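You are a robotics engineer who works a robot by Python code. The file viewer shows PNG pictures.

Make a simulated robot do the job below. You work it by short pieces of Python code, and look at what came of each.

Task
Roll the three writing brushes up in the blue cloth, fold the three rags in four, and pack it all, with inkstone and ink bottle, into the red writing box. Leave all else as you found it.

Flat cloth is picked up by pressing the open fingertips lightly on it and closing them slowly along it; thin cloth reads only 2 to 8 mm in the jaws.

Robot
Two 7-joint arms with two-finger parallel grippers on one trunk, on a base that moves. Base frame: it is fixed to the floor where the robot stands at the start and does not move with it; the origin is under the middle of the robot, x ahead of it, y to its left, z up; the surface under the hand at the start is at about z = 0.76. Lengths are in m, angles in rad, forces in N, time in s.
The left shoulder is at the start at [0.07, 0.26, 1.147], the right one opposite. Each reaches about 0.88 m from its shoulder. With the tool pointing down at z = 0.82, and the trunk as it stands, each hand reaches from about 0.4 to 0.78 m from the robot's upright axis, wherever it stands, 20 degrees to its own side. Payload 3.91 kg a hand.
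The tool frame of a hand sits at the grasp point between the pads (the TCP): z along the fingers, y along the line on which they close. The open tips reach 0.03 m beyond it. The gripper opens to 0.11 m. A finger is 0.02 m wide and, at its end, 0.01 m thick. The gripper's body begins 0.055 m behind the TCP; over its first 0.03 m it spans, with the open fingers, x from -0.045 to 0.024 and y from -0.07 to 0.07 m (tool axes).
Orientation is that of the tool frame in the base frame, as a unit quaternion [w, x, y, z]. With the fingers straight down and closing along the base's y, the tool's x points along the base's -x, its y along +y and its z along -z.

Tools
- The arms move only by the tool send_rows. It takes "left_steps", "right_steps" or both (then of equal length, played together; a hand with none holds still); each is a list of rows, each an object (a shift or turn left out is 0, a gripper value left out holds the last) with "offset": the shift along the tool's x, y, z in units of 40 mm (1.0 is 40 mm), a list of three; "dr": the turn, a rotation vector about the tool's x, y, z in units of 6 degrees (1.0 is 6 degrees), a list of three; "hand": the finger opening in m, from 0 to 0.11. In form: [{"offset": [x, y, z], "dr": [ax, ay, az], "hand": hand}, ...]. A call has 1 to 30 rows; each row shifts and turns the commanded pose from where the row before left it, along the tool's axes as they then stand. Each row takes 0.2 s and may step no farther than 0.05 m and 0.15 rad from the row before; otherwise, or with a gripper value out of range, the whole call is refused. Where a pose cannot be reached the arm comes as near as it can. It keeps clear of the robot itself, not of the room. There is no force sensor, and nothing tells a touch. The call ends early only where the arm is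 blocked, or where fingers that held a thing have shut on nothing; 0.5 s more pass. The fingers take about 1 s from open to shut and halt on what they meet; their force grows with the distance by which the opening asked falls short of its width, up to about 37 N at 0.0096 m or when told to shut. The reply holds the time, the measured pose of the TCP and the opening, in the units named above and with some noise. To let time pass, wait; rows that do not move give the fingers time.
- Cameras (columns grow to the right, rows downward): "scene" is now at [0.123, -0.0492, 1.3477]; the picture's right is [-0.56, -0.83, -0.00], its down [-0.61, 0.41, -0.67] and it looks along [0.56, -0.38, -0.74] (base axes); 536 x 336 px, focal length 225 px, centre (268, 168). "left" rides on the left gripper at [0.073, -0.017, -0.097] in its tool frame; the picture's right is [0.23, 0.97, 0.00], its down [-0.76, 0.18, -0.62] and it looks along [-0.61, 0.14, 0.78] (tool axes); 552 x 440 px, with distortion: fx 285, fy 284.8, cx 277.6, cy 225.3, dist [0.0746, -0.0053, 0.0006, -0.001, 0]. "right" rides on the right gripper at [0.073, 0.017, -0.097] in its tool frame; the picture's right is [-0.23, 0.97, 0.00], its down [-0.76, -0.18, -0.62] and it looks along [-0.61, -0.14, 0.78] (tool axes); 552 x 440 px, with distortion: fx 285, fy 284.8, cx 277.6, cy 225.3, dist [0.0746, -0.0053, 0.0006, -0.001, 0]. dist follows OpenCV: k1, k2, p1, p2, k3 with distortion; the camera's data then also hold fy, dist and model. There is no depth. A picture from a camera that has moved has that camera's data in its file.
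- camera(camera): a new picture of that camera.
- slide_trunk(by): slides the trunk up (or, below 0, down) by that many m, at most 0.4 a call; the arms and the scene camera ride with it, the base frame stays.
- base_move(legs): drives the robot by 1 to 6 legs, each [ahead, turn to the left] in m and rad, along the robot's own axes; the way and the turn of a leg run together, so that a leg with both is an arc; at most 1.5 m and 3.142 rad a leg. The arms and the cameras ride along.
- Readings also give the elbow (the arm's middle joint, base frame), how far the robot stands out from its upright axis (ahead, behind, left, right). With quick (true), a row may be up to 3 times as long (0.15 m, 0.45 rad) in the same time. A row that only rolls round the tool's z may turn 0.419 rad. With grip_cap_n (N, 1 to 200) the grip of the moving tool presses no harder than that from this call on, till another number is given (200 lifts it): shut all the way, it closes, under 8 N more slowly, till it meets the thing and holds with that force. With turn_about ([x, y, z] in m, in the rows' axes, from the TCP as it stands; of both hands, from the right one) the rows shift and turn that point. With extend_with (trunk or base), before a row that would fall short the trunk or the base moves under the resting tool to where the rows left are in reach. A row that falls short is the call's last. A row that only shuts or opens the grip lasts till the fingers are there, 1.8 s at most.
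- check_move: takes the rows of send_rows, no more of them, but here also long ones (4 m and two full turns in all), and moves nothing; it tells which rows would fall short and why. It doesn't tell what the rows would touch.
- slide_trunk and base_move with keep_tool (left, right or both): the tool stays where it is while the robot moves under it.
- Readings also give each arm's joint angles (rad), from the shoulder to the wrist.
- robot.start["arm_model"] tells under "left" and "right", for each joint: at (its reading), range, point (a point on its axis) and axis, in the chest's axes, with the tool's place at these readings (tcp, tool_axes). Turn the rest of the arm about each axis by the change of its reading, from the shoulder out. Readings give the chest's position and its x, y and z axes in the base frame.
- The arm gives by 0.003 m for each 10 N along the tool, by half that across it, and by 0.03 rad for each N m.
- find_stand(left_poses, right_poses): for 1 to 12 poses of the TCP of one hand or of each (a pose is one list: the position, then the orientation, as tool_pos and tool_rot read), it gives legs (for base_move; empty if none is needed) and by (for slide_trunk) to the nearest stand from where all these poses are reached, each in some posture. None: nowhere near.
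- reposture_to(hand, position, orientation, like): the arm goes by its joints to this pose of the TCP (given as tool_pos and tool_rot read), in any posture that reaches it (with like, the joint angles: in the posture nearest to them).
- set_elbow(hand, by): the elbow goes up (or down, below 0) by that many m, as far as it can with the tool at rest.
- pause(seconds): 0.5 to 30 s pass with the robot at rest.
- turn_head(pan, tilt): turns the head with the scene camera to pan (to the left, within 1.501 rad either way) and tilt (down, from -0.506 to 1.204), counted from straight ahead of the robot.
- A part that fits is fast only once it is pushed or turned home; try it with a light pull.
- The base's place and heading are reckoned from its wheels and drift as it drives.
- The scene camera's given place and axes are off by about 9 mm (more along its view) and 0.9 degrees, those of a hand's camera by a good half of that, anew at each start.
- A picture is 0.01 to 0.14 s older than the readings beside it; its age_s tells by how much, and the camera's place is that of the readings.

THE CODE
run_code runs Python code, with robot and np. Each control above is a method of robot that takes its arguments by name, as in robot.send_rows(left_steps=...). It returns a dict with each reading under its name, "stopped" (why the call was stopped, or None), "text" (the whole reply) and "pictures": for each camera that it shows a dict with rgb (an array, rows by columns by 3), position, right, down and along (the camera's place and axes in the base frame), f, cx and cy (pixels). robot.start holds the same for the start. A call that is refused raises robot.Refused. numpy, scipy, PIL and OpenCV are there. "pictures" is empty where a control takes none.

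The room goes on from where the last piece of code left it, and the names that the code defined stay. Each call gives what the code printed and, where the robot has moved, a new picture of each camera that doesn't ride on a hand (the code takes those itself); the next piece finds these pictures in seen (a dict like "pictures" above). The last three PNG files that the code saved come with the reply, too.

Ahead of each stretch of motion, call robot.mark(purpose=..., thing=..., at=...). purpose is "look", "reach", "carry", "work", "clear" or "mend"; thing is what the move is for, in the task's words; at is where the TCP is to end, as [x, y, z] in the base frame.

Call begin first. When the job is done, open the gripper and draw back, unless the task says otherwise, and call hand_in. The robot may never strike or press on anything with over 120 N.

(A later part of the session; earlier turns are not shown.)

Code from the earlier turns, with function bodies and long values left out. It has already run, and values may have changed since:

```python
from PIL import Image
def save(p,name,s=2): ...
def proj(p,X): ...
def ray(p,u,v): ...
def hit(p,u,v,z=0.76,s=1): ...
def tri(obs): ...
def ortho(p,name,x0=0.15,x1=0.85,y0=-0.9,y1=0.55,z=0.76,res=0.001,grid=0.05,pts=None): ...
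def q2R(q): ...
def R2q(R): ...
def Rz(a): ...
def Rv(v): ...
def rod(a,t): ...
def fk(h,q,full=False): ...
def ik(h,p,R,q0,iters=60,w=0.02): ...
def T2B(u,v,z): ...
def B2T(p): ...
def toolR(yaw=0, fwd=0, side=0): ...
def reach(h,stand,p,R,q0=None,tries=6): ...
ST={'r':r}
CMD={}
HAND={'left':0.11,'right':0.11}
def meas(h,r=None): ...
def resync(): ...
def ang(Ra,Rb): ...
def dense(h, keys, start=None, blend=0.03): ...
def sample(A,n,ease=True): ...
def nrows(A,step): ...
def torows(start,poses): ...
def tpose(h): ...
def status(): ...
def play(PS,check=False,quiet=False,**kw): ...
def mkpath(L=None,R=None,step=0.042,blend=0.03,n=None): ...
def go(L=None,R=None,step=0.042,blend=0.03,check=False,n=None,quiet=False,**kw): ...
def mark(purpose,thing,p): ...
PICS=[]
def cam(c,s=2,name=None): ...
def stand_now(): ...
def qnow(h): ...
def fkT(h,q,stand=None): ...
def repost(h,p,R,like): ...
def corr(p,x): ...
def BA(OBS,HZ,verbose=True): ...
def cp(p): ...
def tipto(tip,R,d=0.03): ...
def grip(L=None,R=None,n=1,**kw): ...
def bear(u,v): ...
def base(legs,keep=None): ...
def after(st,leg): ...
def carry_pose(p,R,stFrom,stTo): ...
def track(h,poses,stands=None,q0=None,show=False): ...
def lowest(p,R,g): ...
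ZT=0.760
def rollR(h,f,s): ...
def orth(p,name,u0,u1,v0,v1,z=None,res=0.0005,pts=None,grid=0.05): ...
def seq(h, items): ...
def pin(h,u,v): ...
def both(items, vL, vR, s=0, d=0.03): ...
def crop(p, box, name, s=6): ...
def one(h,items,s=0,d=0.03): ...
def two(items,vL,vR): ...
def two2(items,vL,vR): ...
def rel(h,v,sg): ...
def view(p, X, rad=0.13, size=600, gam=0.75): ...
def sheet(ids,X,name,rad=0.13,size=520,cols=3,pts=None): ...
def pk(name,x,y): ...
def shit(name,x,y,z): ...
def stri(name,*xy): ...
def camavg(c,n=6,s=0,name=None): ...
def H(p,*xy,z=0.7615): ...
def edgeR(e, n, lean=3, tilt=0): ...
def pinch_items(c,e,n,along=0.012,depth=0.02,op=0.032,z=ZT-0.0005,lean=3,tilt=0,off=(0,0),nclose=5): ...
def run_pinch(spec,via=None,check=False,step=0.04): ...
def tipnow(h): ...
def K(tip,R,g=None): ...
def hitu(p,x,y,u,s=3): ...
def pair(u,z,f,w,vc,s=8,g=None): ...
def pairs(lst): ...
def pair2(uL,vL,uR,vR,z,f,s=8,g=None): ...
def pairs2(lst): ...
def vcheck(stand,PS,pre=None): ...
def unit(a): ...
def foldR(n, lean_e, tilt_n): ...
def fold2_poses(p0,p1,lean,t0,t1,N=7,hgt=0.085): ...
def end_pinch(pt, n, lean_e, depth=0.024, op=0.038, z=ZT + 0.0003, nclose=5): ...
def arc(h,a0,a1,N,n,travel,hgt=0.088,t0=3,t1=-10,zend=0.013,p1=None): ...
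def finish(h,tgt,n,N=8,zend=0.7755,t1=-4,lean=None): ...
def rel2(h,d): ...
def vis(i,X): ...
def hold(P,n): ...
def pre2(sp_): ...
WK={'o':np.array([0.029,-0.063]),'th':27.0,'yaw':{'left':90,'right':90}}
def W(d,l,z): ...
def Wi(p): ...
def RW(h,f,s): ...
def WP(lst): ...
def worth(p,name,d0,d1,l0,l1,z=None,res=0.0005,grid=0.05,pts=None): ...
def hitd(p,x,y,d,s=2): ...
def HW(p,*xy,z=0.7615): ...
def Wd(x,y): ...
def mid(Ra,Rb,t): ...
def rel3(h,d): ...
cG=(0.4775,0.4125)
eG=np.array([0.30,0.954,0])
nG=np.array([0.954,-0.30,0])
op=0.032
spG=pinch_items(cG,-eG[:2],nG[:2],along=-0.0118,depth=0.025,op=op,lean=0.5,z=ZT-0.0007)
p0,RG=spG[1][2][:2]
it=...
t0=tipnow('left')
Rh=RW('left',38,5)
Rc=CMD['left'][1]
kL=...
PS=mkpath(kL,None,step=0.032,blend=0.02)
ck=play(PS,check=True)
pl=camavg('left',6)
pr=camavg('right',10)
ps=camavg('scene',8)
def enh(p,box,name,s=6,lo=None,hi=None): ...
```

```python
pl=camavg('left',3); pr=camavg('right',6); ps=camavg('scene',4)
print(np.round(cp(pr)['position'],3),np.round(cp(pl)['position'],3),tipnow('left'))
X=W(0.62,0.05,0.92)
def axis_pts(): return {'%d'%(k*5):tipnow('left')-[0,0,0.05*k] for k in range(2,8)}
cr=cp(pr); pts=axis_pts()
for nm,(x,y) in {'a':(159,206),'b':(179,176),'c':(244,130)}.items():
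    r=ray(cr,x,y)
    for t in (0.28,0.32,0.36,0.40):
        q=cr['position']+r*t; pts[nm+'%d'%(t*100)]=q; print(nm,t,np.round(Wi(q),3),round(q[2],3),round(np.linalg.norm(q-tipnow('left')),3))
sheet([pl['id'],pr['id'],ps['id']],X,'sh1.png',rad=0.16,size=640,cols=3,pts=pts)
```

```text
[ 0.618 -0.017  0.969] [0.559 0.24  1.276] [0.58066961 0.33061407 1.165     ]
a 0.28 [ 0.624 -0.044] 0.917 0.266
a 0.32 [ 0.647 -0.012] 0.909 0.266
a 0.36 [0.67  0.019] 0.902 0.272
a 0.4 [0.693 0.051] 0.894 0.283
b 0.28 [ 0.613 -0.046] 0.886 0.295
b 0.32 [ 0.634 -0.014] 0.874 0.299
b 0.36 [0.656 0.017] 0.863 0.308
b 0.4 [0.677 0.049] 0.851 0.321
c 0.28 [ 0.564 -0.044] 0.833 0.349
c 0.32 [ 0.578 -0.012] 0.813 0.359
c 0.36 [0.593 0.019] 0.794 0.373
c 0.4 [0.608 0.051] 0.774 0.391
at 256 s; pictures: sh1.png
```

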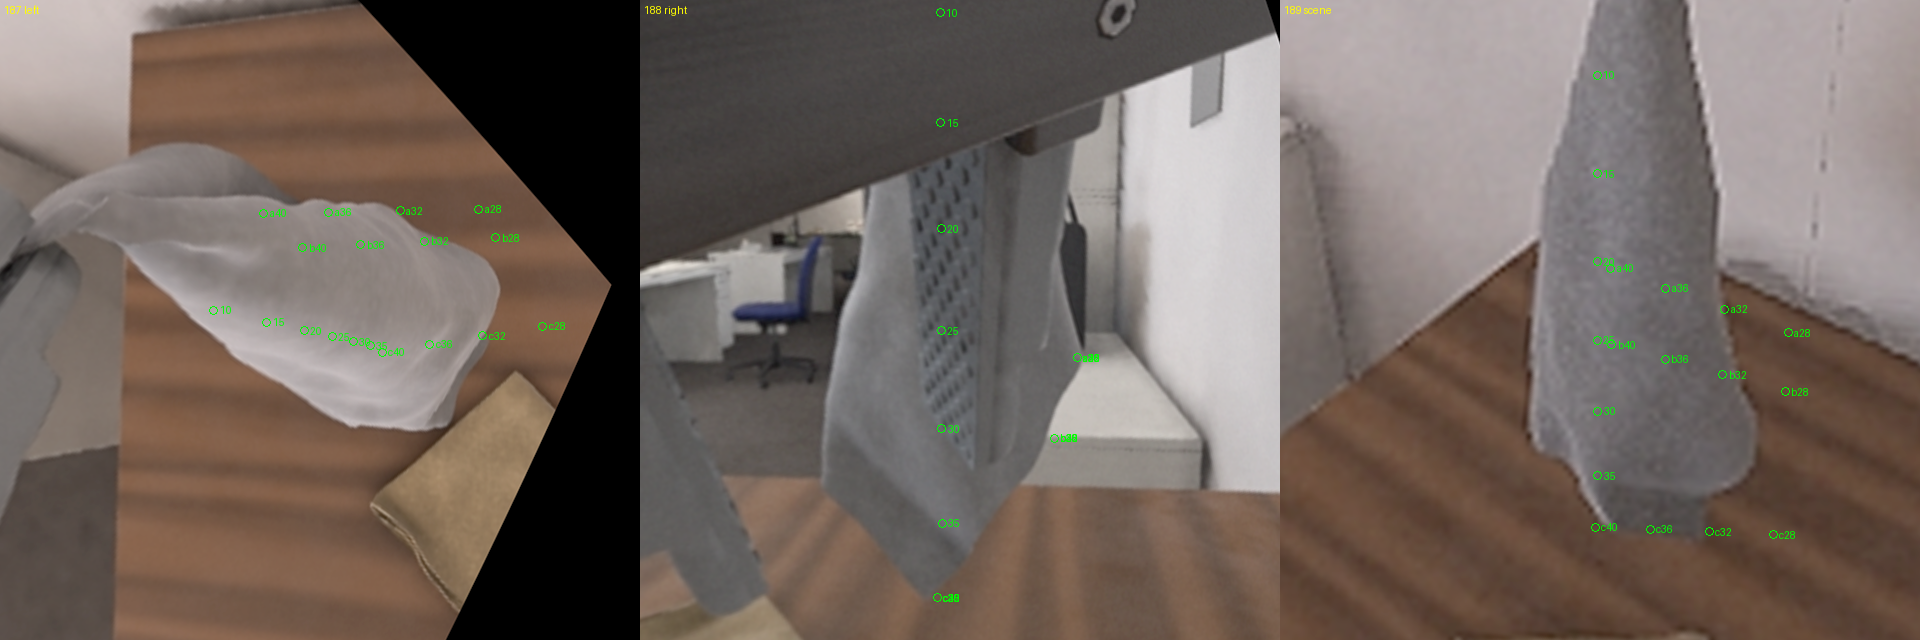

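```python
st=stand_now(); leg=[0,np.radians(8-st[2])]; s2=after(st,leg)
def Wrel(stn):
    WK.update(o=np.array(stn[:2]),th=stn[2])
Wrel(st)
for a in (-50,-60,-70,-80):
    Rn=Rz(np.radians(a))@CMD['left'][1]; print(a,reach('left',st,tipto(W(0.53,0.07,1.185),Rn),Rn,qnow('left'),tries=1))
Rr=RW('right',-5,55); print(reach('right',st,tipto(W(0.57,-0.11,0.97),Rr),Rr,qnow('right'),tries=1))
```

```text
-50 (array([ 2.3 ,  0.56, -1.69,  1.88, -0.96,  0.38, -2.43]), np.float64(0.0), np.float64(0.0))
-60 (array([ 2.3 ,  0.57, -1.75,  1.82, -0.88,  0.51, -2.62]), np.float64(0.0), np.float64(0.0))
-70 (array([ 2.33,  0.56, -1.87,  1.74, -0.76,  0.66, -2.78]), np.float64(0.0), np.float64(0.0))
-80 (array([ 2.39,  0.51, -2.05,  1.67, -0.58,  0.83, -2.9 ]), np.float64(0.0), np.float64(0.0))
(array([ 1.54,  0.73, -1.51,  1.6 , -0.82,  0.59,  1.16]), np.float64(0.0), np.float64(0.0))
at 256 s; pictures: none, as the robot has not moved
```

```python
mark('carry','grey rag',carry_pose(*CMD['left'],st,s2)[0])
base([leg]); HAND['left']=0.0; Wrel(stand_now())
Rn=Rz(np.radians(-65))@CMD['left'][1]; Rr=RW('right',-3,55)
kL=[K(W(0.53,0.07,1.185),Rn,0.0)]; kR=[K(W(0.56,-0.11,0.975),Rr,0.04)]
ck=go(kL,kR,n=12,check=True)
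if 'every row' in ck['text']:
    mark('reach','grey rag',kR[-1][0]); go(kL,kR,n=12)
    ps=cam('scene',2); pl=cam('left',2); pr=cam('right',2)
```

```text
left [0.6622 0.1126 1.1885] err [0. 0. 0.] ang 0.0 gap 0.0017 q [2.428, 0.154, -1.97, 1.698, -1.091, 0.145, -1.592] elb [0.37 0.31 1.42]
right [ 0.5967 -0.1107  0.9437] err [0. 0. 0.] ang 0.0 gap 0.0406 q [1.658, 0.871, -1.684, 2.185, -0.819, -0.112, 1.166] elb [ 0.5  -0.5   1.17]
t 257.9 stopped None
stand [ 0.086 -0.028  8.555  1.147] [0.0781, -0.0405, -0.028] [0.62, 0.28, 0.36, 0.6]
12 rows: every row is in reach
left [0.5918 0.1367 1.2084] err [ 0.1 -0.5 -0.1] ang 0.003 gap 0.0017 q [2.377, 0.559, -1.922, 1.792, -0.71, 0.6, -2.669] elb [0.33 0.45 1.38]
right [ 0.6601 -0.078   0.9923] err [-0.6 -0.7  0.1] ang 0.005 gap 0.0406 q [1.592, 0.768, -1.58, 1.684, -0.733, 0.555, 1.204] elb [ 0.52 -0.47  1.15]
t 260.8 stopped None
at 262 s; pictures: scene, scene.png, left.png, right.png
```

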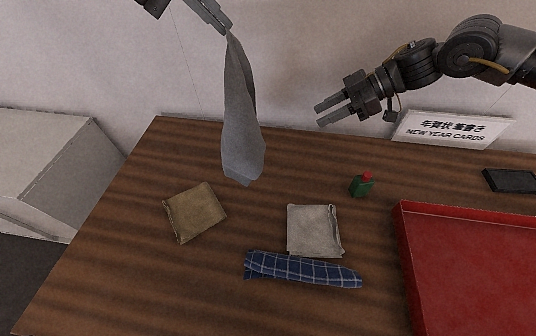

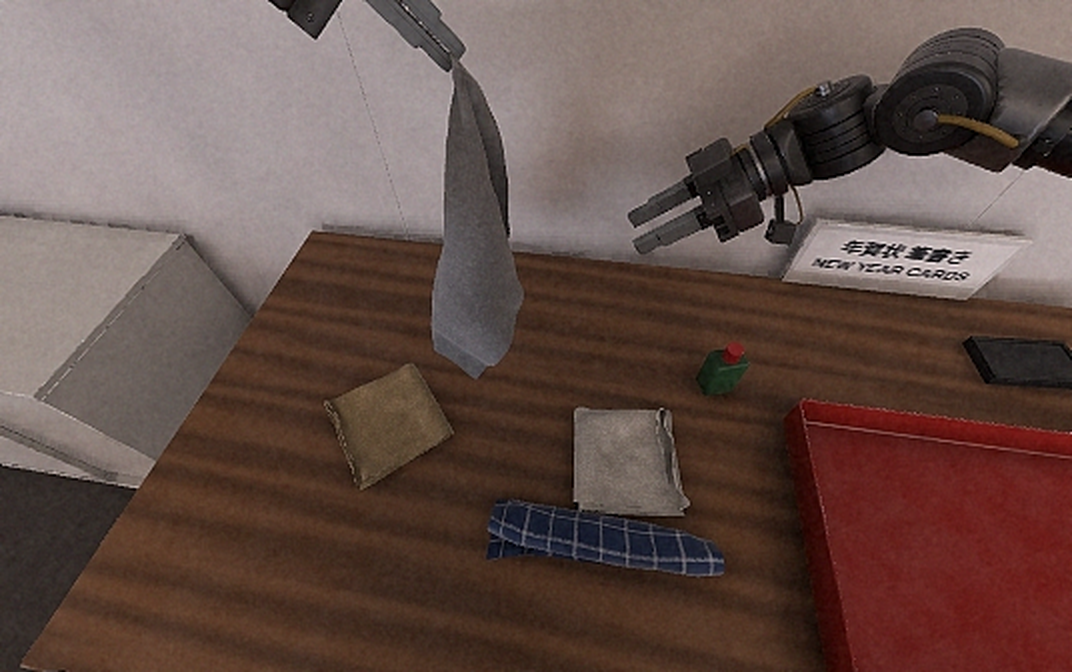

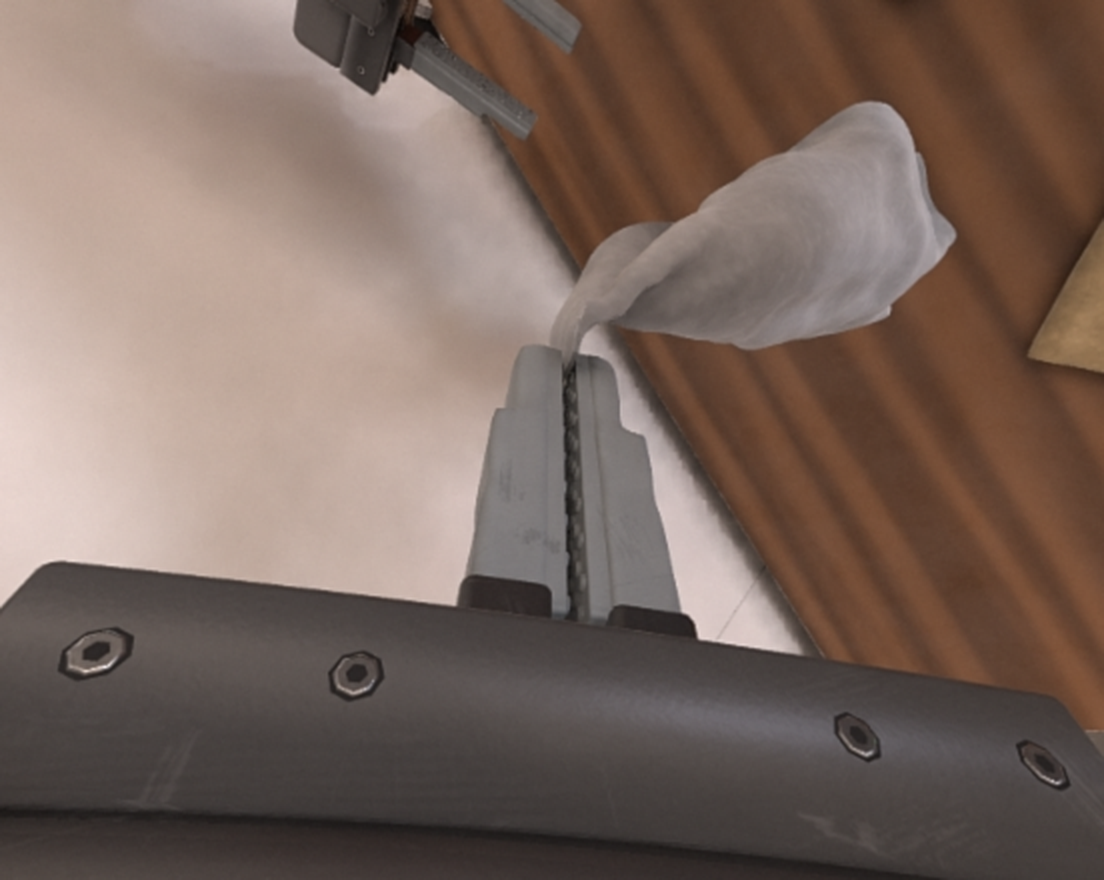

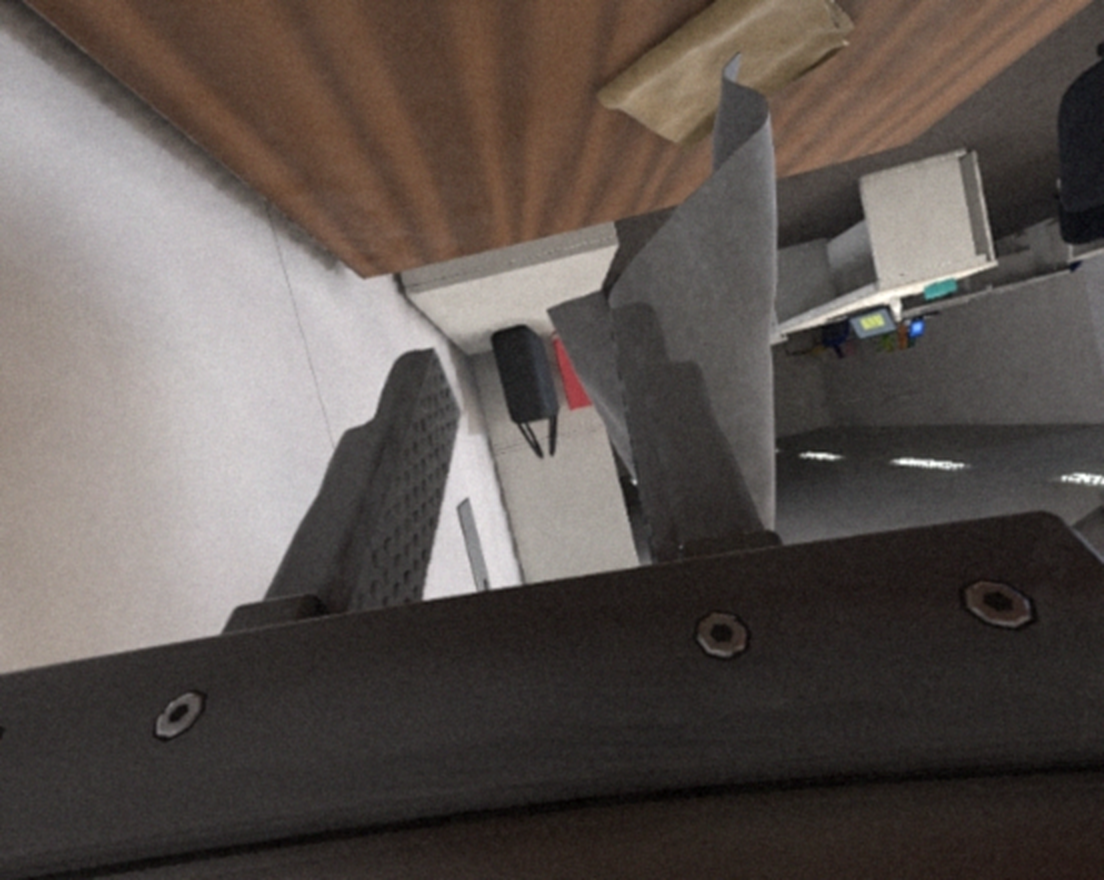

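```python
pr=camavg('right',8); pl=camavg('left',3); ps=camavg('scene',4)
im,vc=view(pr,W(0.54,0.05,0.93),0.13,900); a=np.asarray(im).astype(float); Image.fromarray((np.clip((a-25)/(150-25),0,1)*255).astype(np.uint8)).save('c_r.png'); VR=vc
save(pr,'right.png',2)
enh(ps,(200,15,290,195),'c_s.png',5,30,150)
print(np.round(Wi(cp(pr)['position']),3),cp(pr)['position'][2])
```

```text
[ 0.539 -0.249] 0.9897968333171439
at 264 s; pictures: c_r.png, right.png, c_s.png
```

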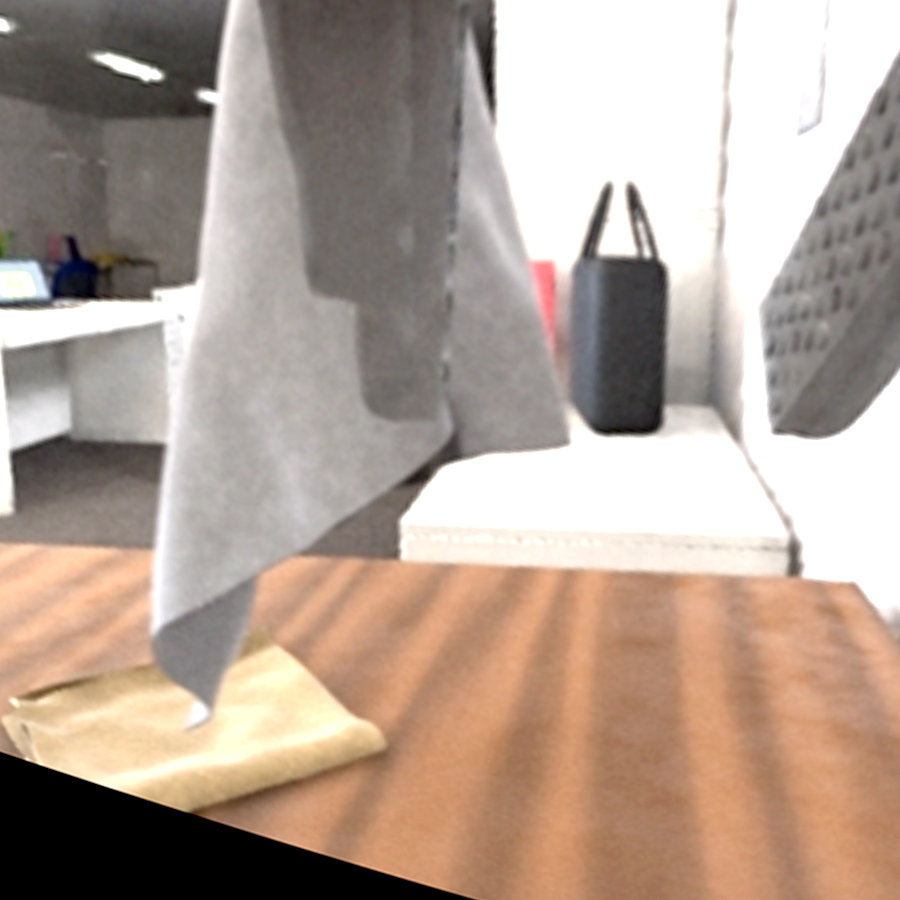

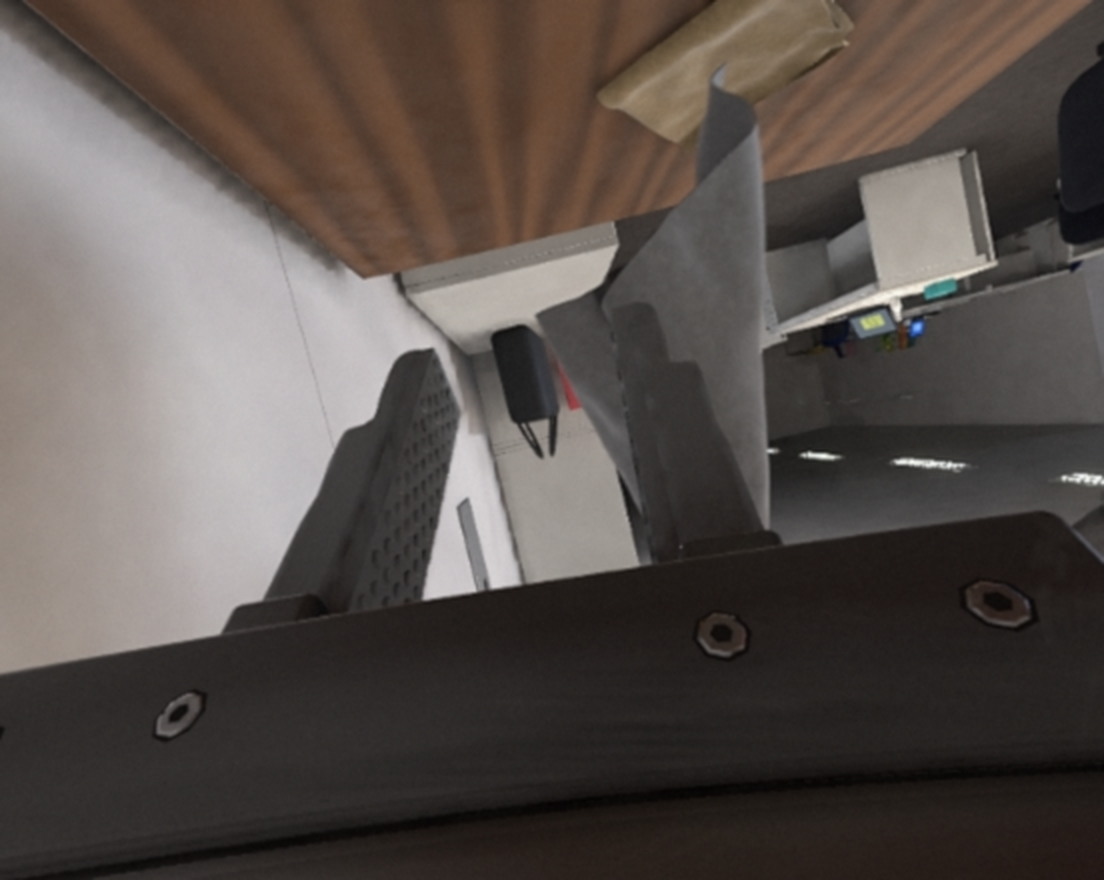

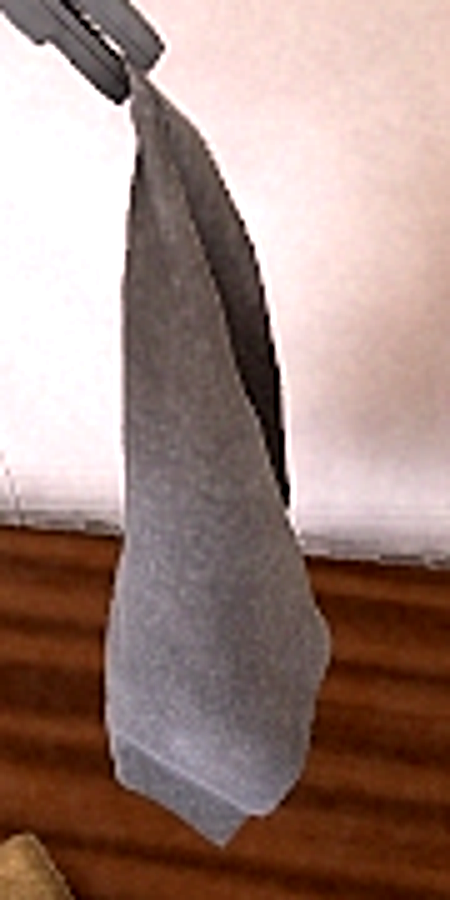

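```python
pl=camavg('left',10); enh(pl,(262,95,362,195),'c_l.png',10,70,200)
ps=camavg('scene',12); enh(ps,(205,15,275,125),'c_s.png',9,40,130)
pr=cam('right',0); 
cr=cp(pr); pts={}
r=ray(cr,270.5,157)
for t in (0.26,0.29,0.32,0.35,0.38,0.41):
    q=cr['position']+r*t; pts['%d'%(t*100)]=q; print(t,np.round(Wi(q),3),round(q[2],3),round(np.linalg.norm(q-tipnow('left')),3))
sheet([pl['id'],pr['id'],ps['id']],W(0.55,0.05,0.98),'sh1.png',rad=0.16,size=600,cols=3,pts=pts)
```

```text
0.26 [0.567 0.005] 0.941 0.255
0.29 [0.57  0.034] 0.935 0.255
0.32 [0.573 0.063] 0.93 0.259
0.35 [0.576 0.093] 0.924 0.266
0.38 [0.58  0.122] 0.918 0.276
0.41 [0.583 0.151] 0.913 0.289
at 268 s; pictures: c_l.png, c_s.png, sh1.png
```

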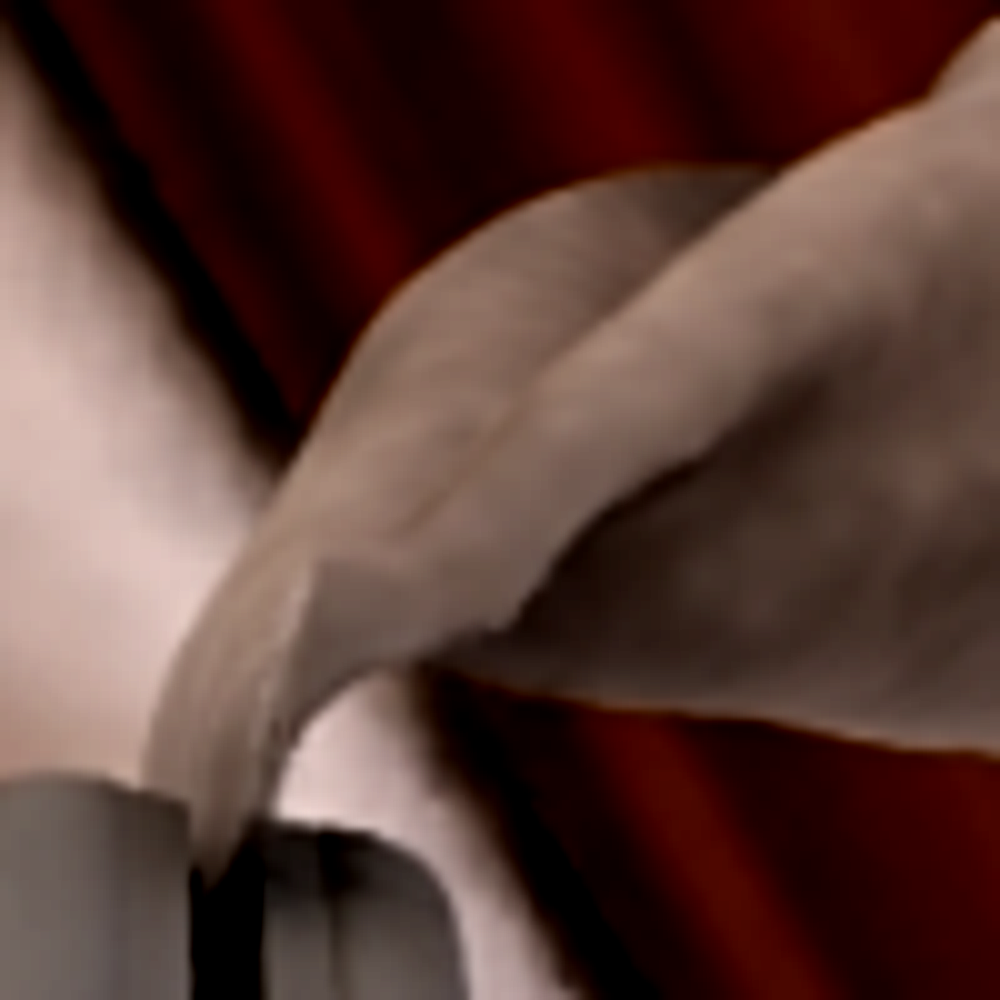

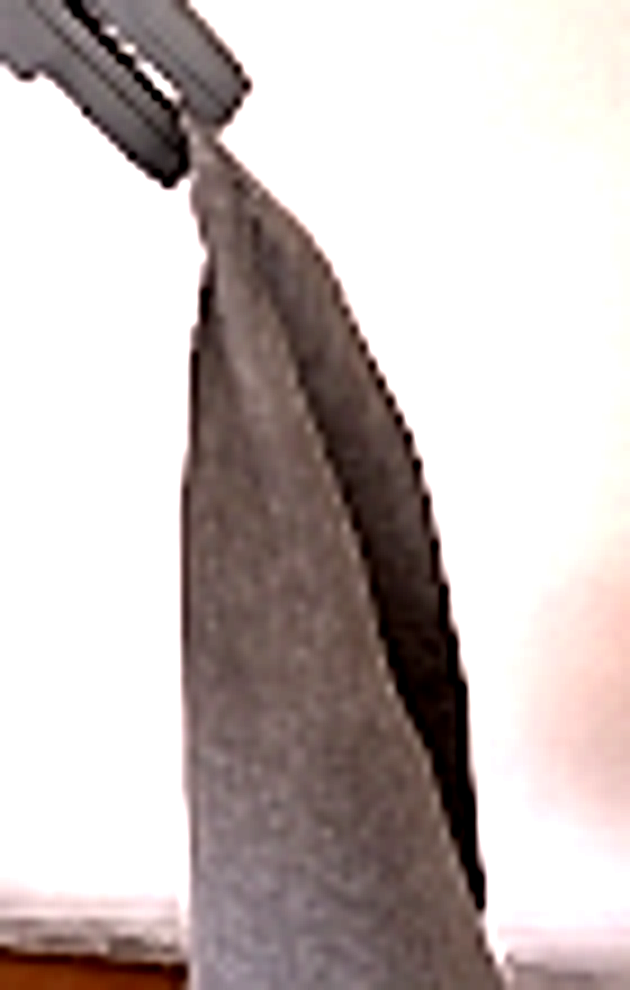

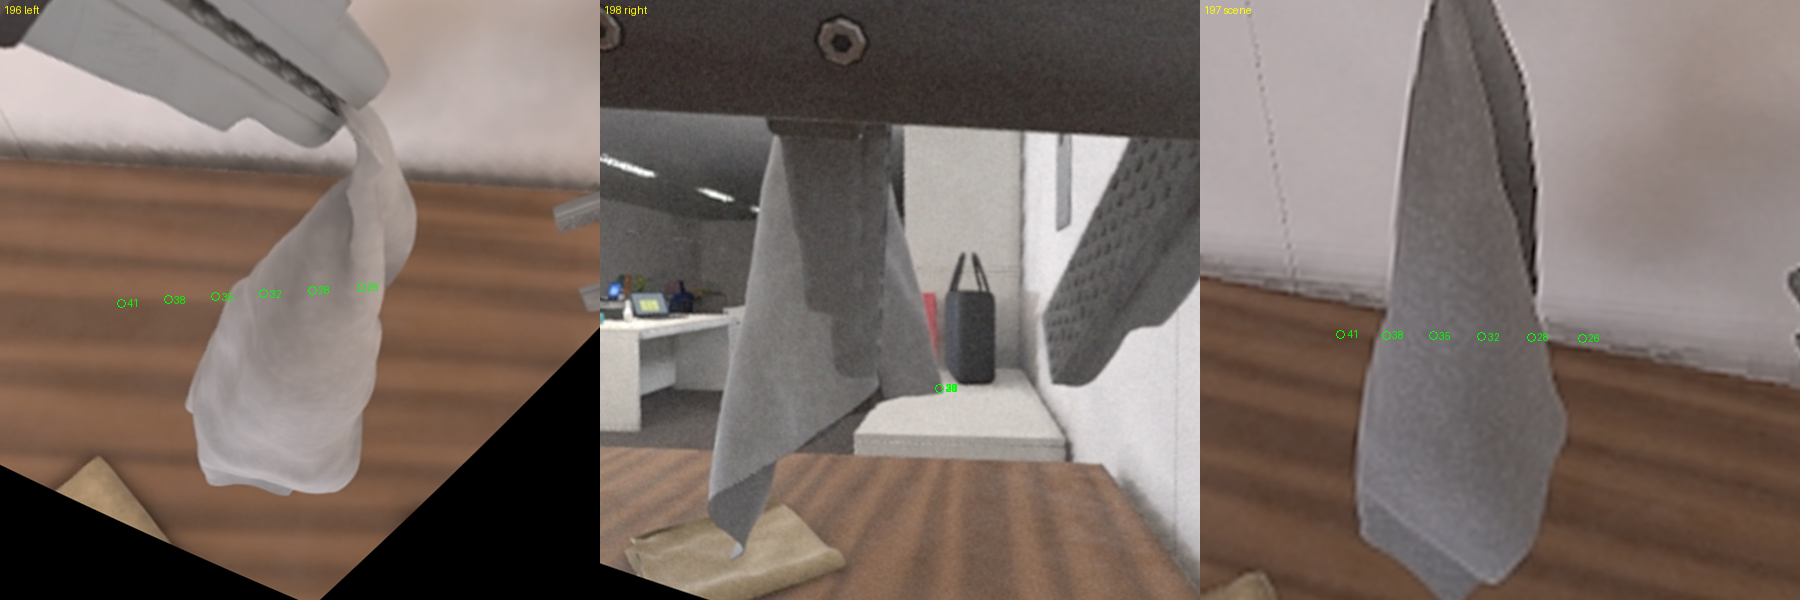

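```python
st=stand_now(); print(ST['r']['stands out'], np.round(Wi(CMD['right'][0]-0.22*CMD['right'][1][:,2]),3))
for a in (0,-10,-15,-20):
  for l in (0.06,0.10):
    Rn=Rz(np.radians(a))@CMD['left'][1]; print(a,l,reach('left',st,tipto(W(0.45,l,1.185),Rn),Rn,qnow('left'),tries=1))
def RM(psi,s):
    # right hand: fingers point toward work-frame bearing psi, s from straight down; camera outward/below
    return Rz(np.radians(psi-90))@RW('right',0,s)
for psi in (105,120,135):
    Rr=RM(psi,62); print(psi,reach('right',st,tipto(W(0.485,0.06,0.945),Rr),Rr,qnow('right'),tries=1))
```

```text
[0.62, 0.28, 0.51, 0.57] [ 0.568 -0.315]
0 0.06 (array([ 2.28,  0.64, -1.57,  2.05, -0.93,  0.48, -2.49]), np.float64(0.0), np.float64(0.0))
0 0.1 (array([ 2.29,  0.74, -1.58,  2.07, -0.96,  0.53, -2.56]), np.float64(0.0), np.float64(0.0))
-10 0.06 (array([ 2.29,  0.64, -1.65,  1.98, -0.85,  0.6 , -2.68]), np.float64(0.0), np.float64(0.0))
-10 0.1 (array([ 2.3 ,  0.73, -1.66,  2.  , -0.89,  0.66, -2.76]), np.float64(0.0), np.float64(0.0))
-15 0.06 (array([ 2.31,  0.63, -1.7 ,  1.94, -0.8 ,  0.67, -2.77]), np.float64(0.0), np.float64(0.0))
-15 0.1 (array([ 2.32,  0.72, -1.72,  1.96, -0.84,  0.72, -2.85]), np.float64(0.0), np.float64(0.0))
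-20 0.06 (array([ 2.33,  0.61, -1.78,  1.91, -0.74,  0.75, -2.85]), np.float64(0.0), np.float64(0.0))
-20 0.1 (array([ 2.36,  0.7 , -1.8 ,  1.92, -0.78,  0.8 , -2.93]), np.float64(0.0), np.float64(0.0))
105 (array([ 1.38,  0.45, -1.45,  1.71, -0.7 ,  0.42,  1.12]), np.float64(0.0), np.float64(0.0))
120 (array([ 1.48,  0.33, -1.56,  1.46, -0.78,  0.76,  0.89]), np.float64(0.0), np.float64(0.0))
135 (array([ 1.61,  0.15, -1.8 ,  1.18, -0.84,  1.13,  0.62]), np.float64(0.0), np.float64(0.0))
at 268 s; pictures: none, as the robot has not moved
```

```python
Rn=Rz(np.radians(-12))@CMD['left'][1]; Rr=RM(118,60)
kL=[K(W(0.46,0.07,1.185),Rn,0.0)]; kR=[K(W(0.54,-0.045,0.972),Rr,0.044)]
ck=go(kL,kR,n=8,check=True)
prev=dict(pr); prevL=CMD['left']
if 'every row' in ck['text']:
    mark('reach','grey rag',kR[-1][0]); go(kL,kR,n=8)
    ps=cam('scene',2); pl=cam('left',0); pr=cam('right',2)
```

```text
8 rows: every row is in reach
left [0.5263 0.1273 1.2085] err [ 0.1 -0.7 -0. ] ang 0.003 gap 0.0017 q [2.4, 0.635, -1.859, 1.951, -0.684, 0.67, -2.721] elb [0.31 0.47 1.38]
right [ 0.6422 -0.0135  0.9872] err [ 0.1 -0.7  0.2] ang 0.004 gap 0.0436 q [1.648, 0.466, -1.745, 1.346, -0.782, 1.005, 0.791] elb [ 0.56 -0.36  1.17]
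t 270.1 stopped None
at 271 s; pictures: scene, scene.png, right.png
```

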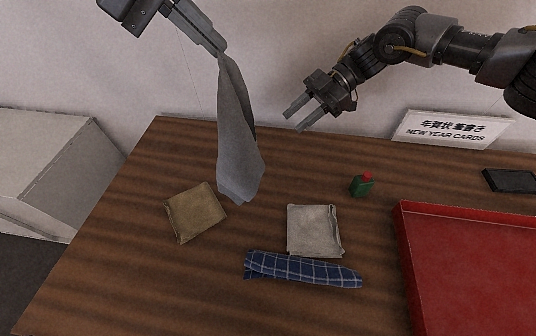

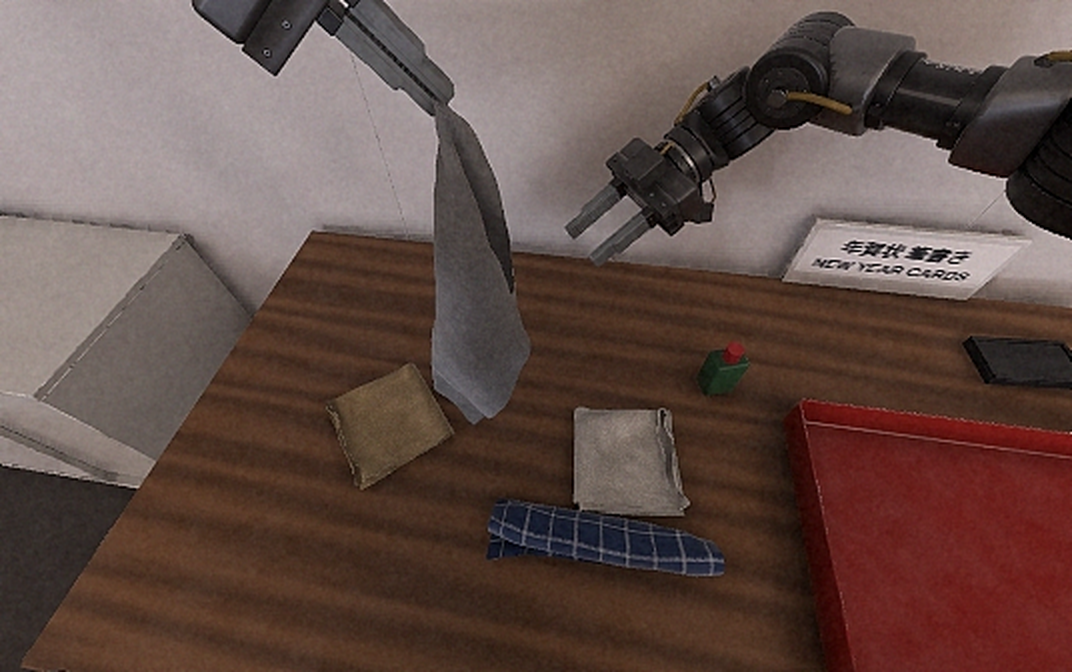

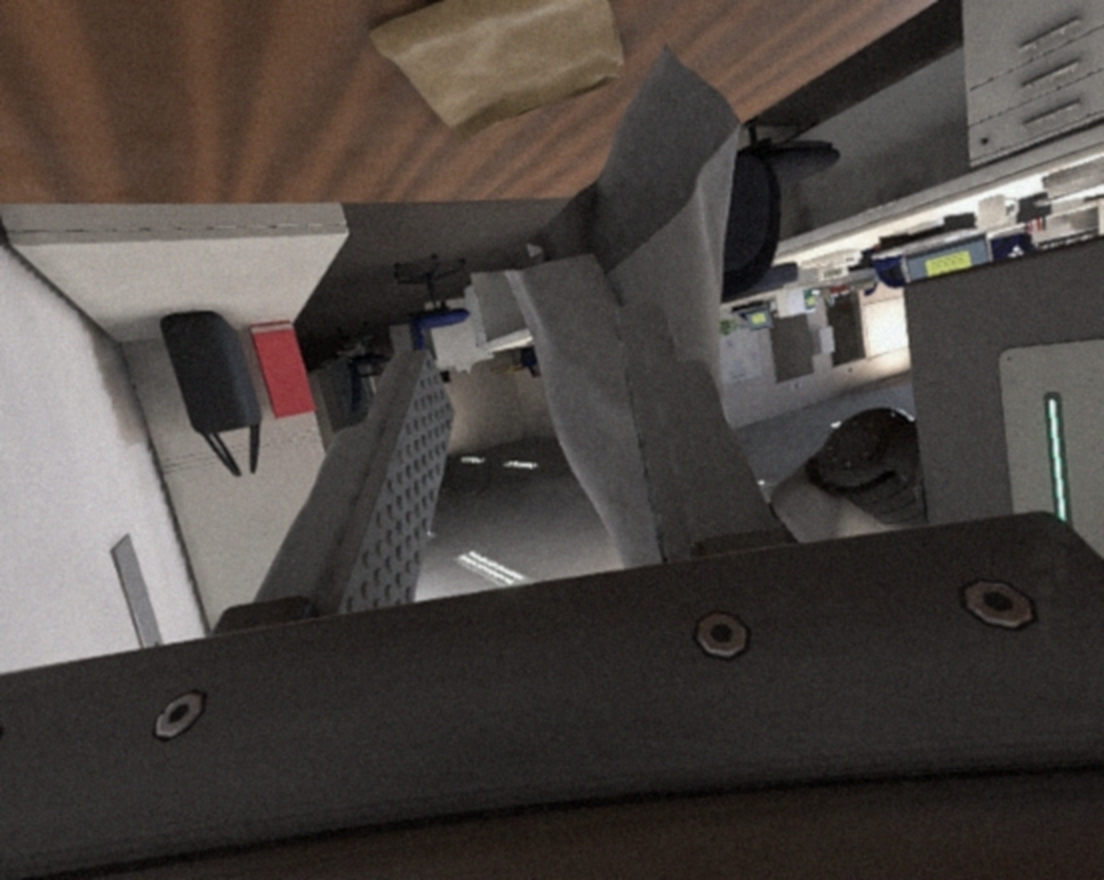

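```python
pr=camavg('right',10); ps=camavg('scene',4); pl=camavg('left',2)
im,vc=view(pr,W(0.47,0.05,0.935),0.11,1000); a=np.asarray(im).astype(float); Image.fromarray((np.clip((a-25)/(130-25),0,1)*255).astype(np.uint8)).save('c_r.png'); VR=vc
save(pr,'right.png',2)
enh(ps,(205,45,285,220),'c_s.png',5,30,150)
```

```text
at 273 s; pictures: c_r.png, right.png, c_s.png
```

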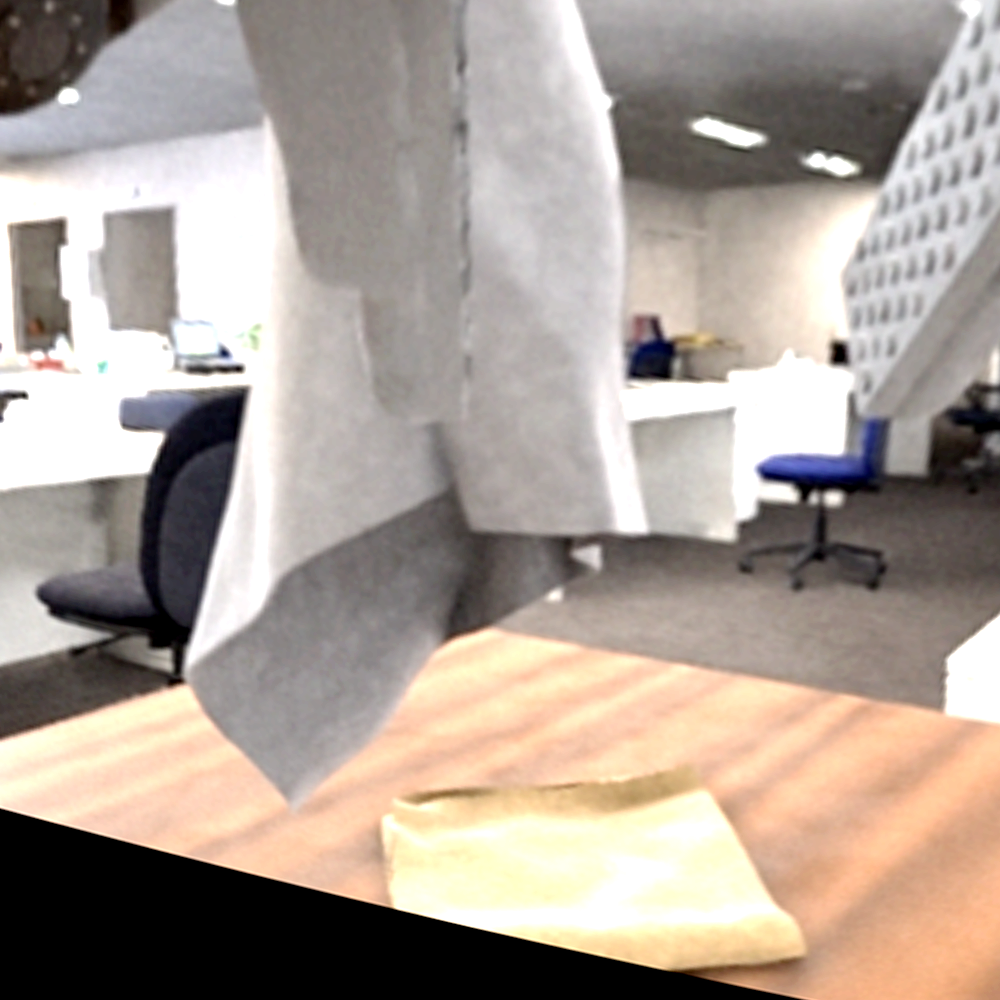

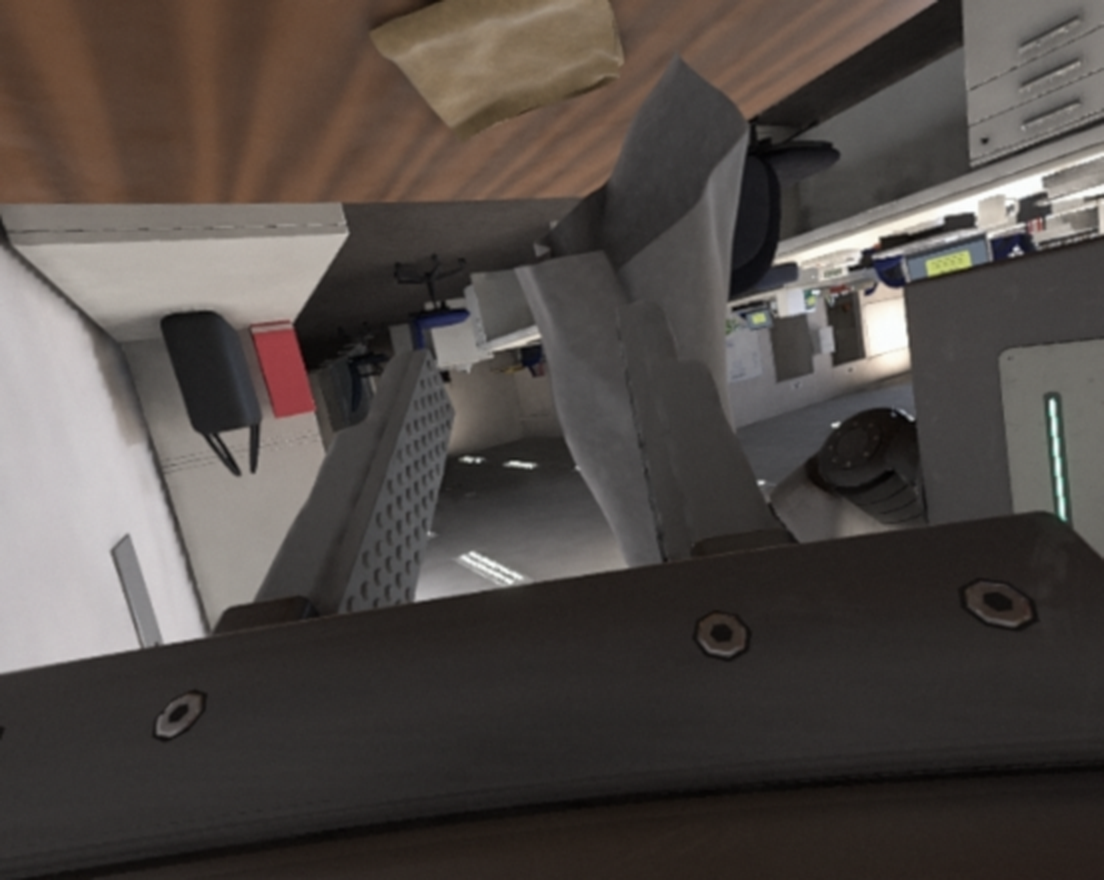

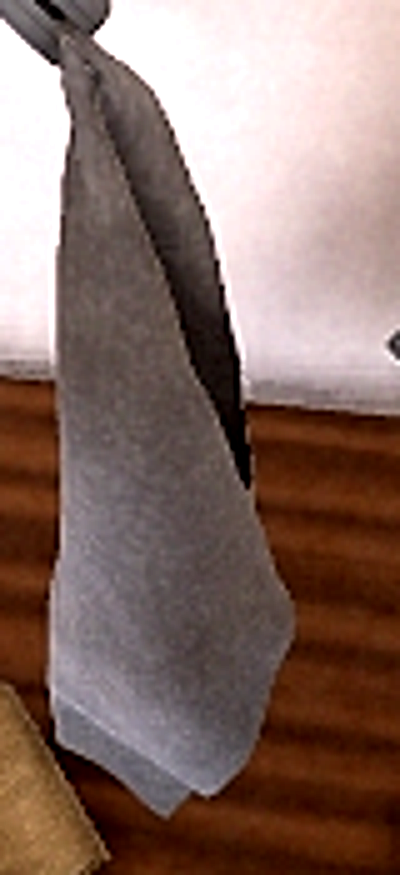

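```python
def moved(p,Pold,Pnew):
    c=dict(p); cc=cp(p); Rm=Pnew[1]@Pold[1].T
    for k in('right','down','along'): cc[k]=Rm@np.array(cc[k])
    cc['position']=Rm@(np.array(cc['position'])-Pold[0])+Pnew[0]; return cc
old=PICS[192] if PICS[192]['cam']=='right' else None
print([(p['id'],p['cam'],p['t']) for p in PICS[188:]])
```

```text
[(188, 'right', 249.8), (189, 'scene', 249.8), (190, 'scene', 260.8), (191, 'left', 260.8), (192, 'right', 260.8), (193, 'right', 260.8), (194, 'left', 260.8), (195, 'scene', 260.8), (196, 'left', 260.8), (197, 'scene', 260.8), (198, 'right', 260.8), (199, 'scene', 270.1), (200, 'left', 270.1), (201, 'right', 270.1), (202, 'right', 270.1), (203, 'scene', 270.1), (204, 'left', 270.1)]
at 273 s; pictures: none, as the robot has not moved
```

```python
Rm=CMD['left'][1]@prevL[1].T; 
def tocur(q): return Rm@(q-prevL[0])+CMD['left'][0]
def toold(q): return Rm.T@(q-CMD['left'][0])+prevL[0]
pts={}
for nm,(x,y),ts in (('P',(647,533),(0.17,0.19,0.21,0.23)),('Q',(470,530),(0.18,0.2,0.22,0.24)),('R',(600,568),(0.24,0.27,0.30)),('V',(455,487),(0.19,0.22,0.25))):
    r=ray(VR,x,y)
    for t in ts:
        q=VR['position']+r*t; pts[nm+'%d'%round(t*100)]=q; print(nm,t,np.round(Wi(q),3),round(q[2],3),round(np.linalg.norm(q-tipnow('left')),3))
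sheet([193],W(0.55,0.04,0.925),'sh1.png',rad=0.06,size=900,cols=1,pts={k:toold(q) for k,q in pts.items()})
sheet([203,204],W(0.47,0.05,0.94),'sh2.png',rad=0.09,size=700,cols=2,pts=pts)
```

```text
P 0.17 [ 0.53  -0.021] 0.944 0.267
P 0.19 [ 0.523 -0.003] 0.94 0.263
P 0.21 [0.517 0.016] 0.937 0.26
P 0.23 [0.51  0.034] 0.933 0.259
Q 0.18 [ 0.502 -0.023] 0.942 0.263
Q 0.2 [ 0.493 -0.006] 0.939 0.26
Q 0.22 [0.483 0.012] 0.935 0.257
Q 0.24 [0.474 0.029] 0.932 0.257
R 0.24 [0.498 0.039] 0.924 0.265
R 0.27 [0.487 0.066] 0.918 0.268
R 0.3 [0.476 0.093] 0.912 0.274
V 0.19 [ 0.495 -0.014] 0.947 0.254
V 0.22 [0.48  0.012] 0.943 0.25
V 0.25 [0.466 0.037] 0.939 0.248
at 273 s; pictures: sh1.png, sh2.png
```

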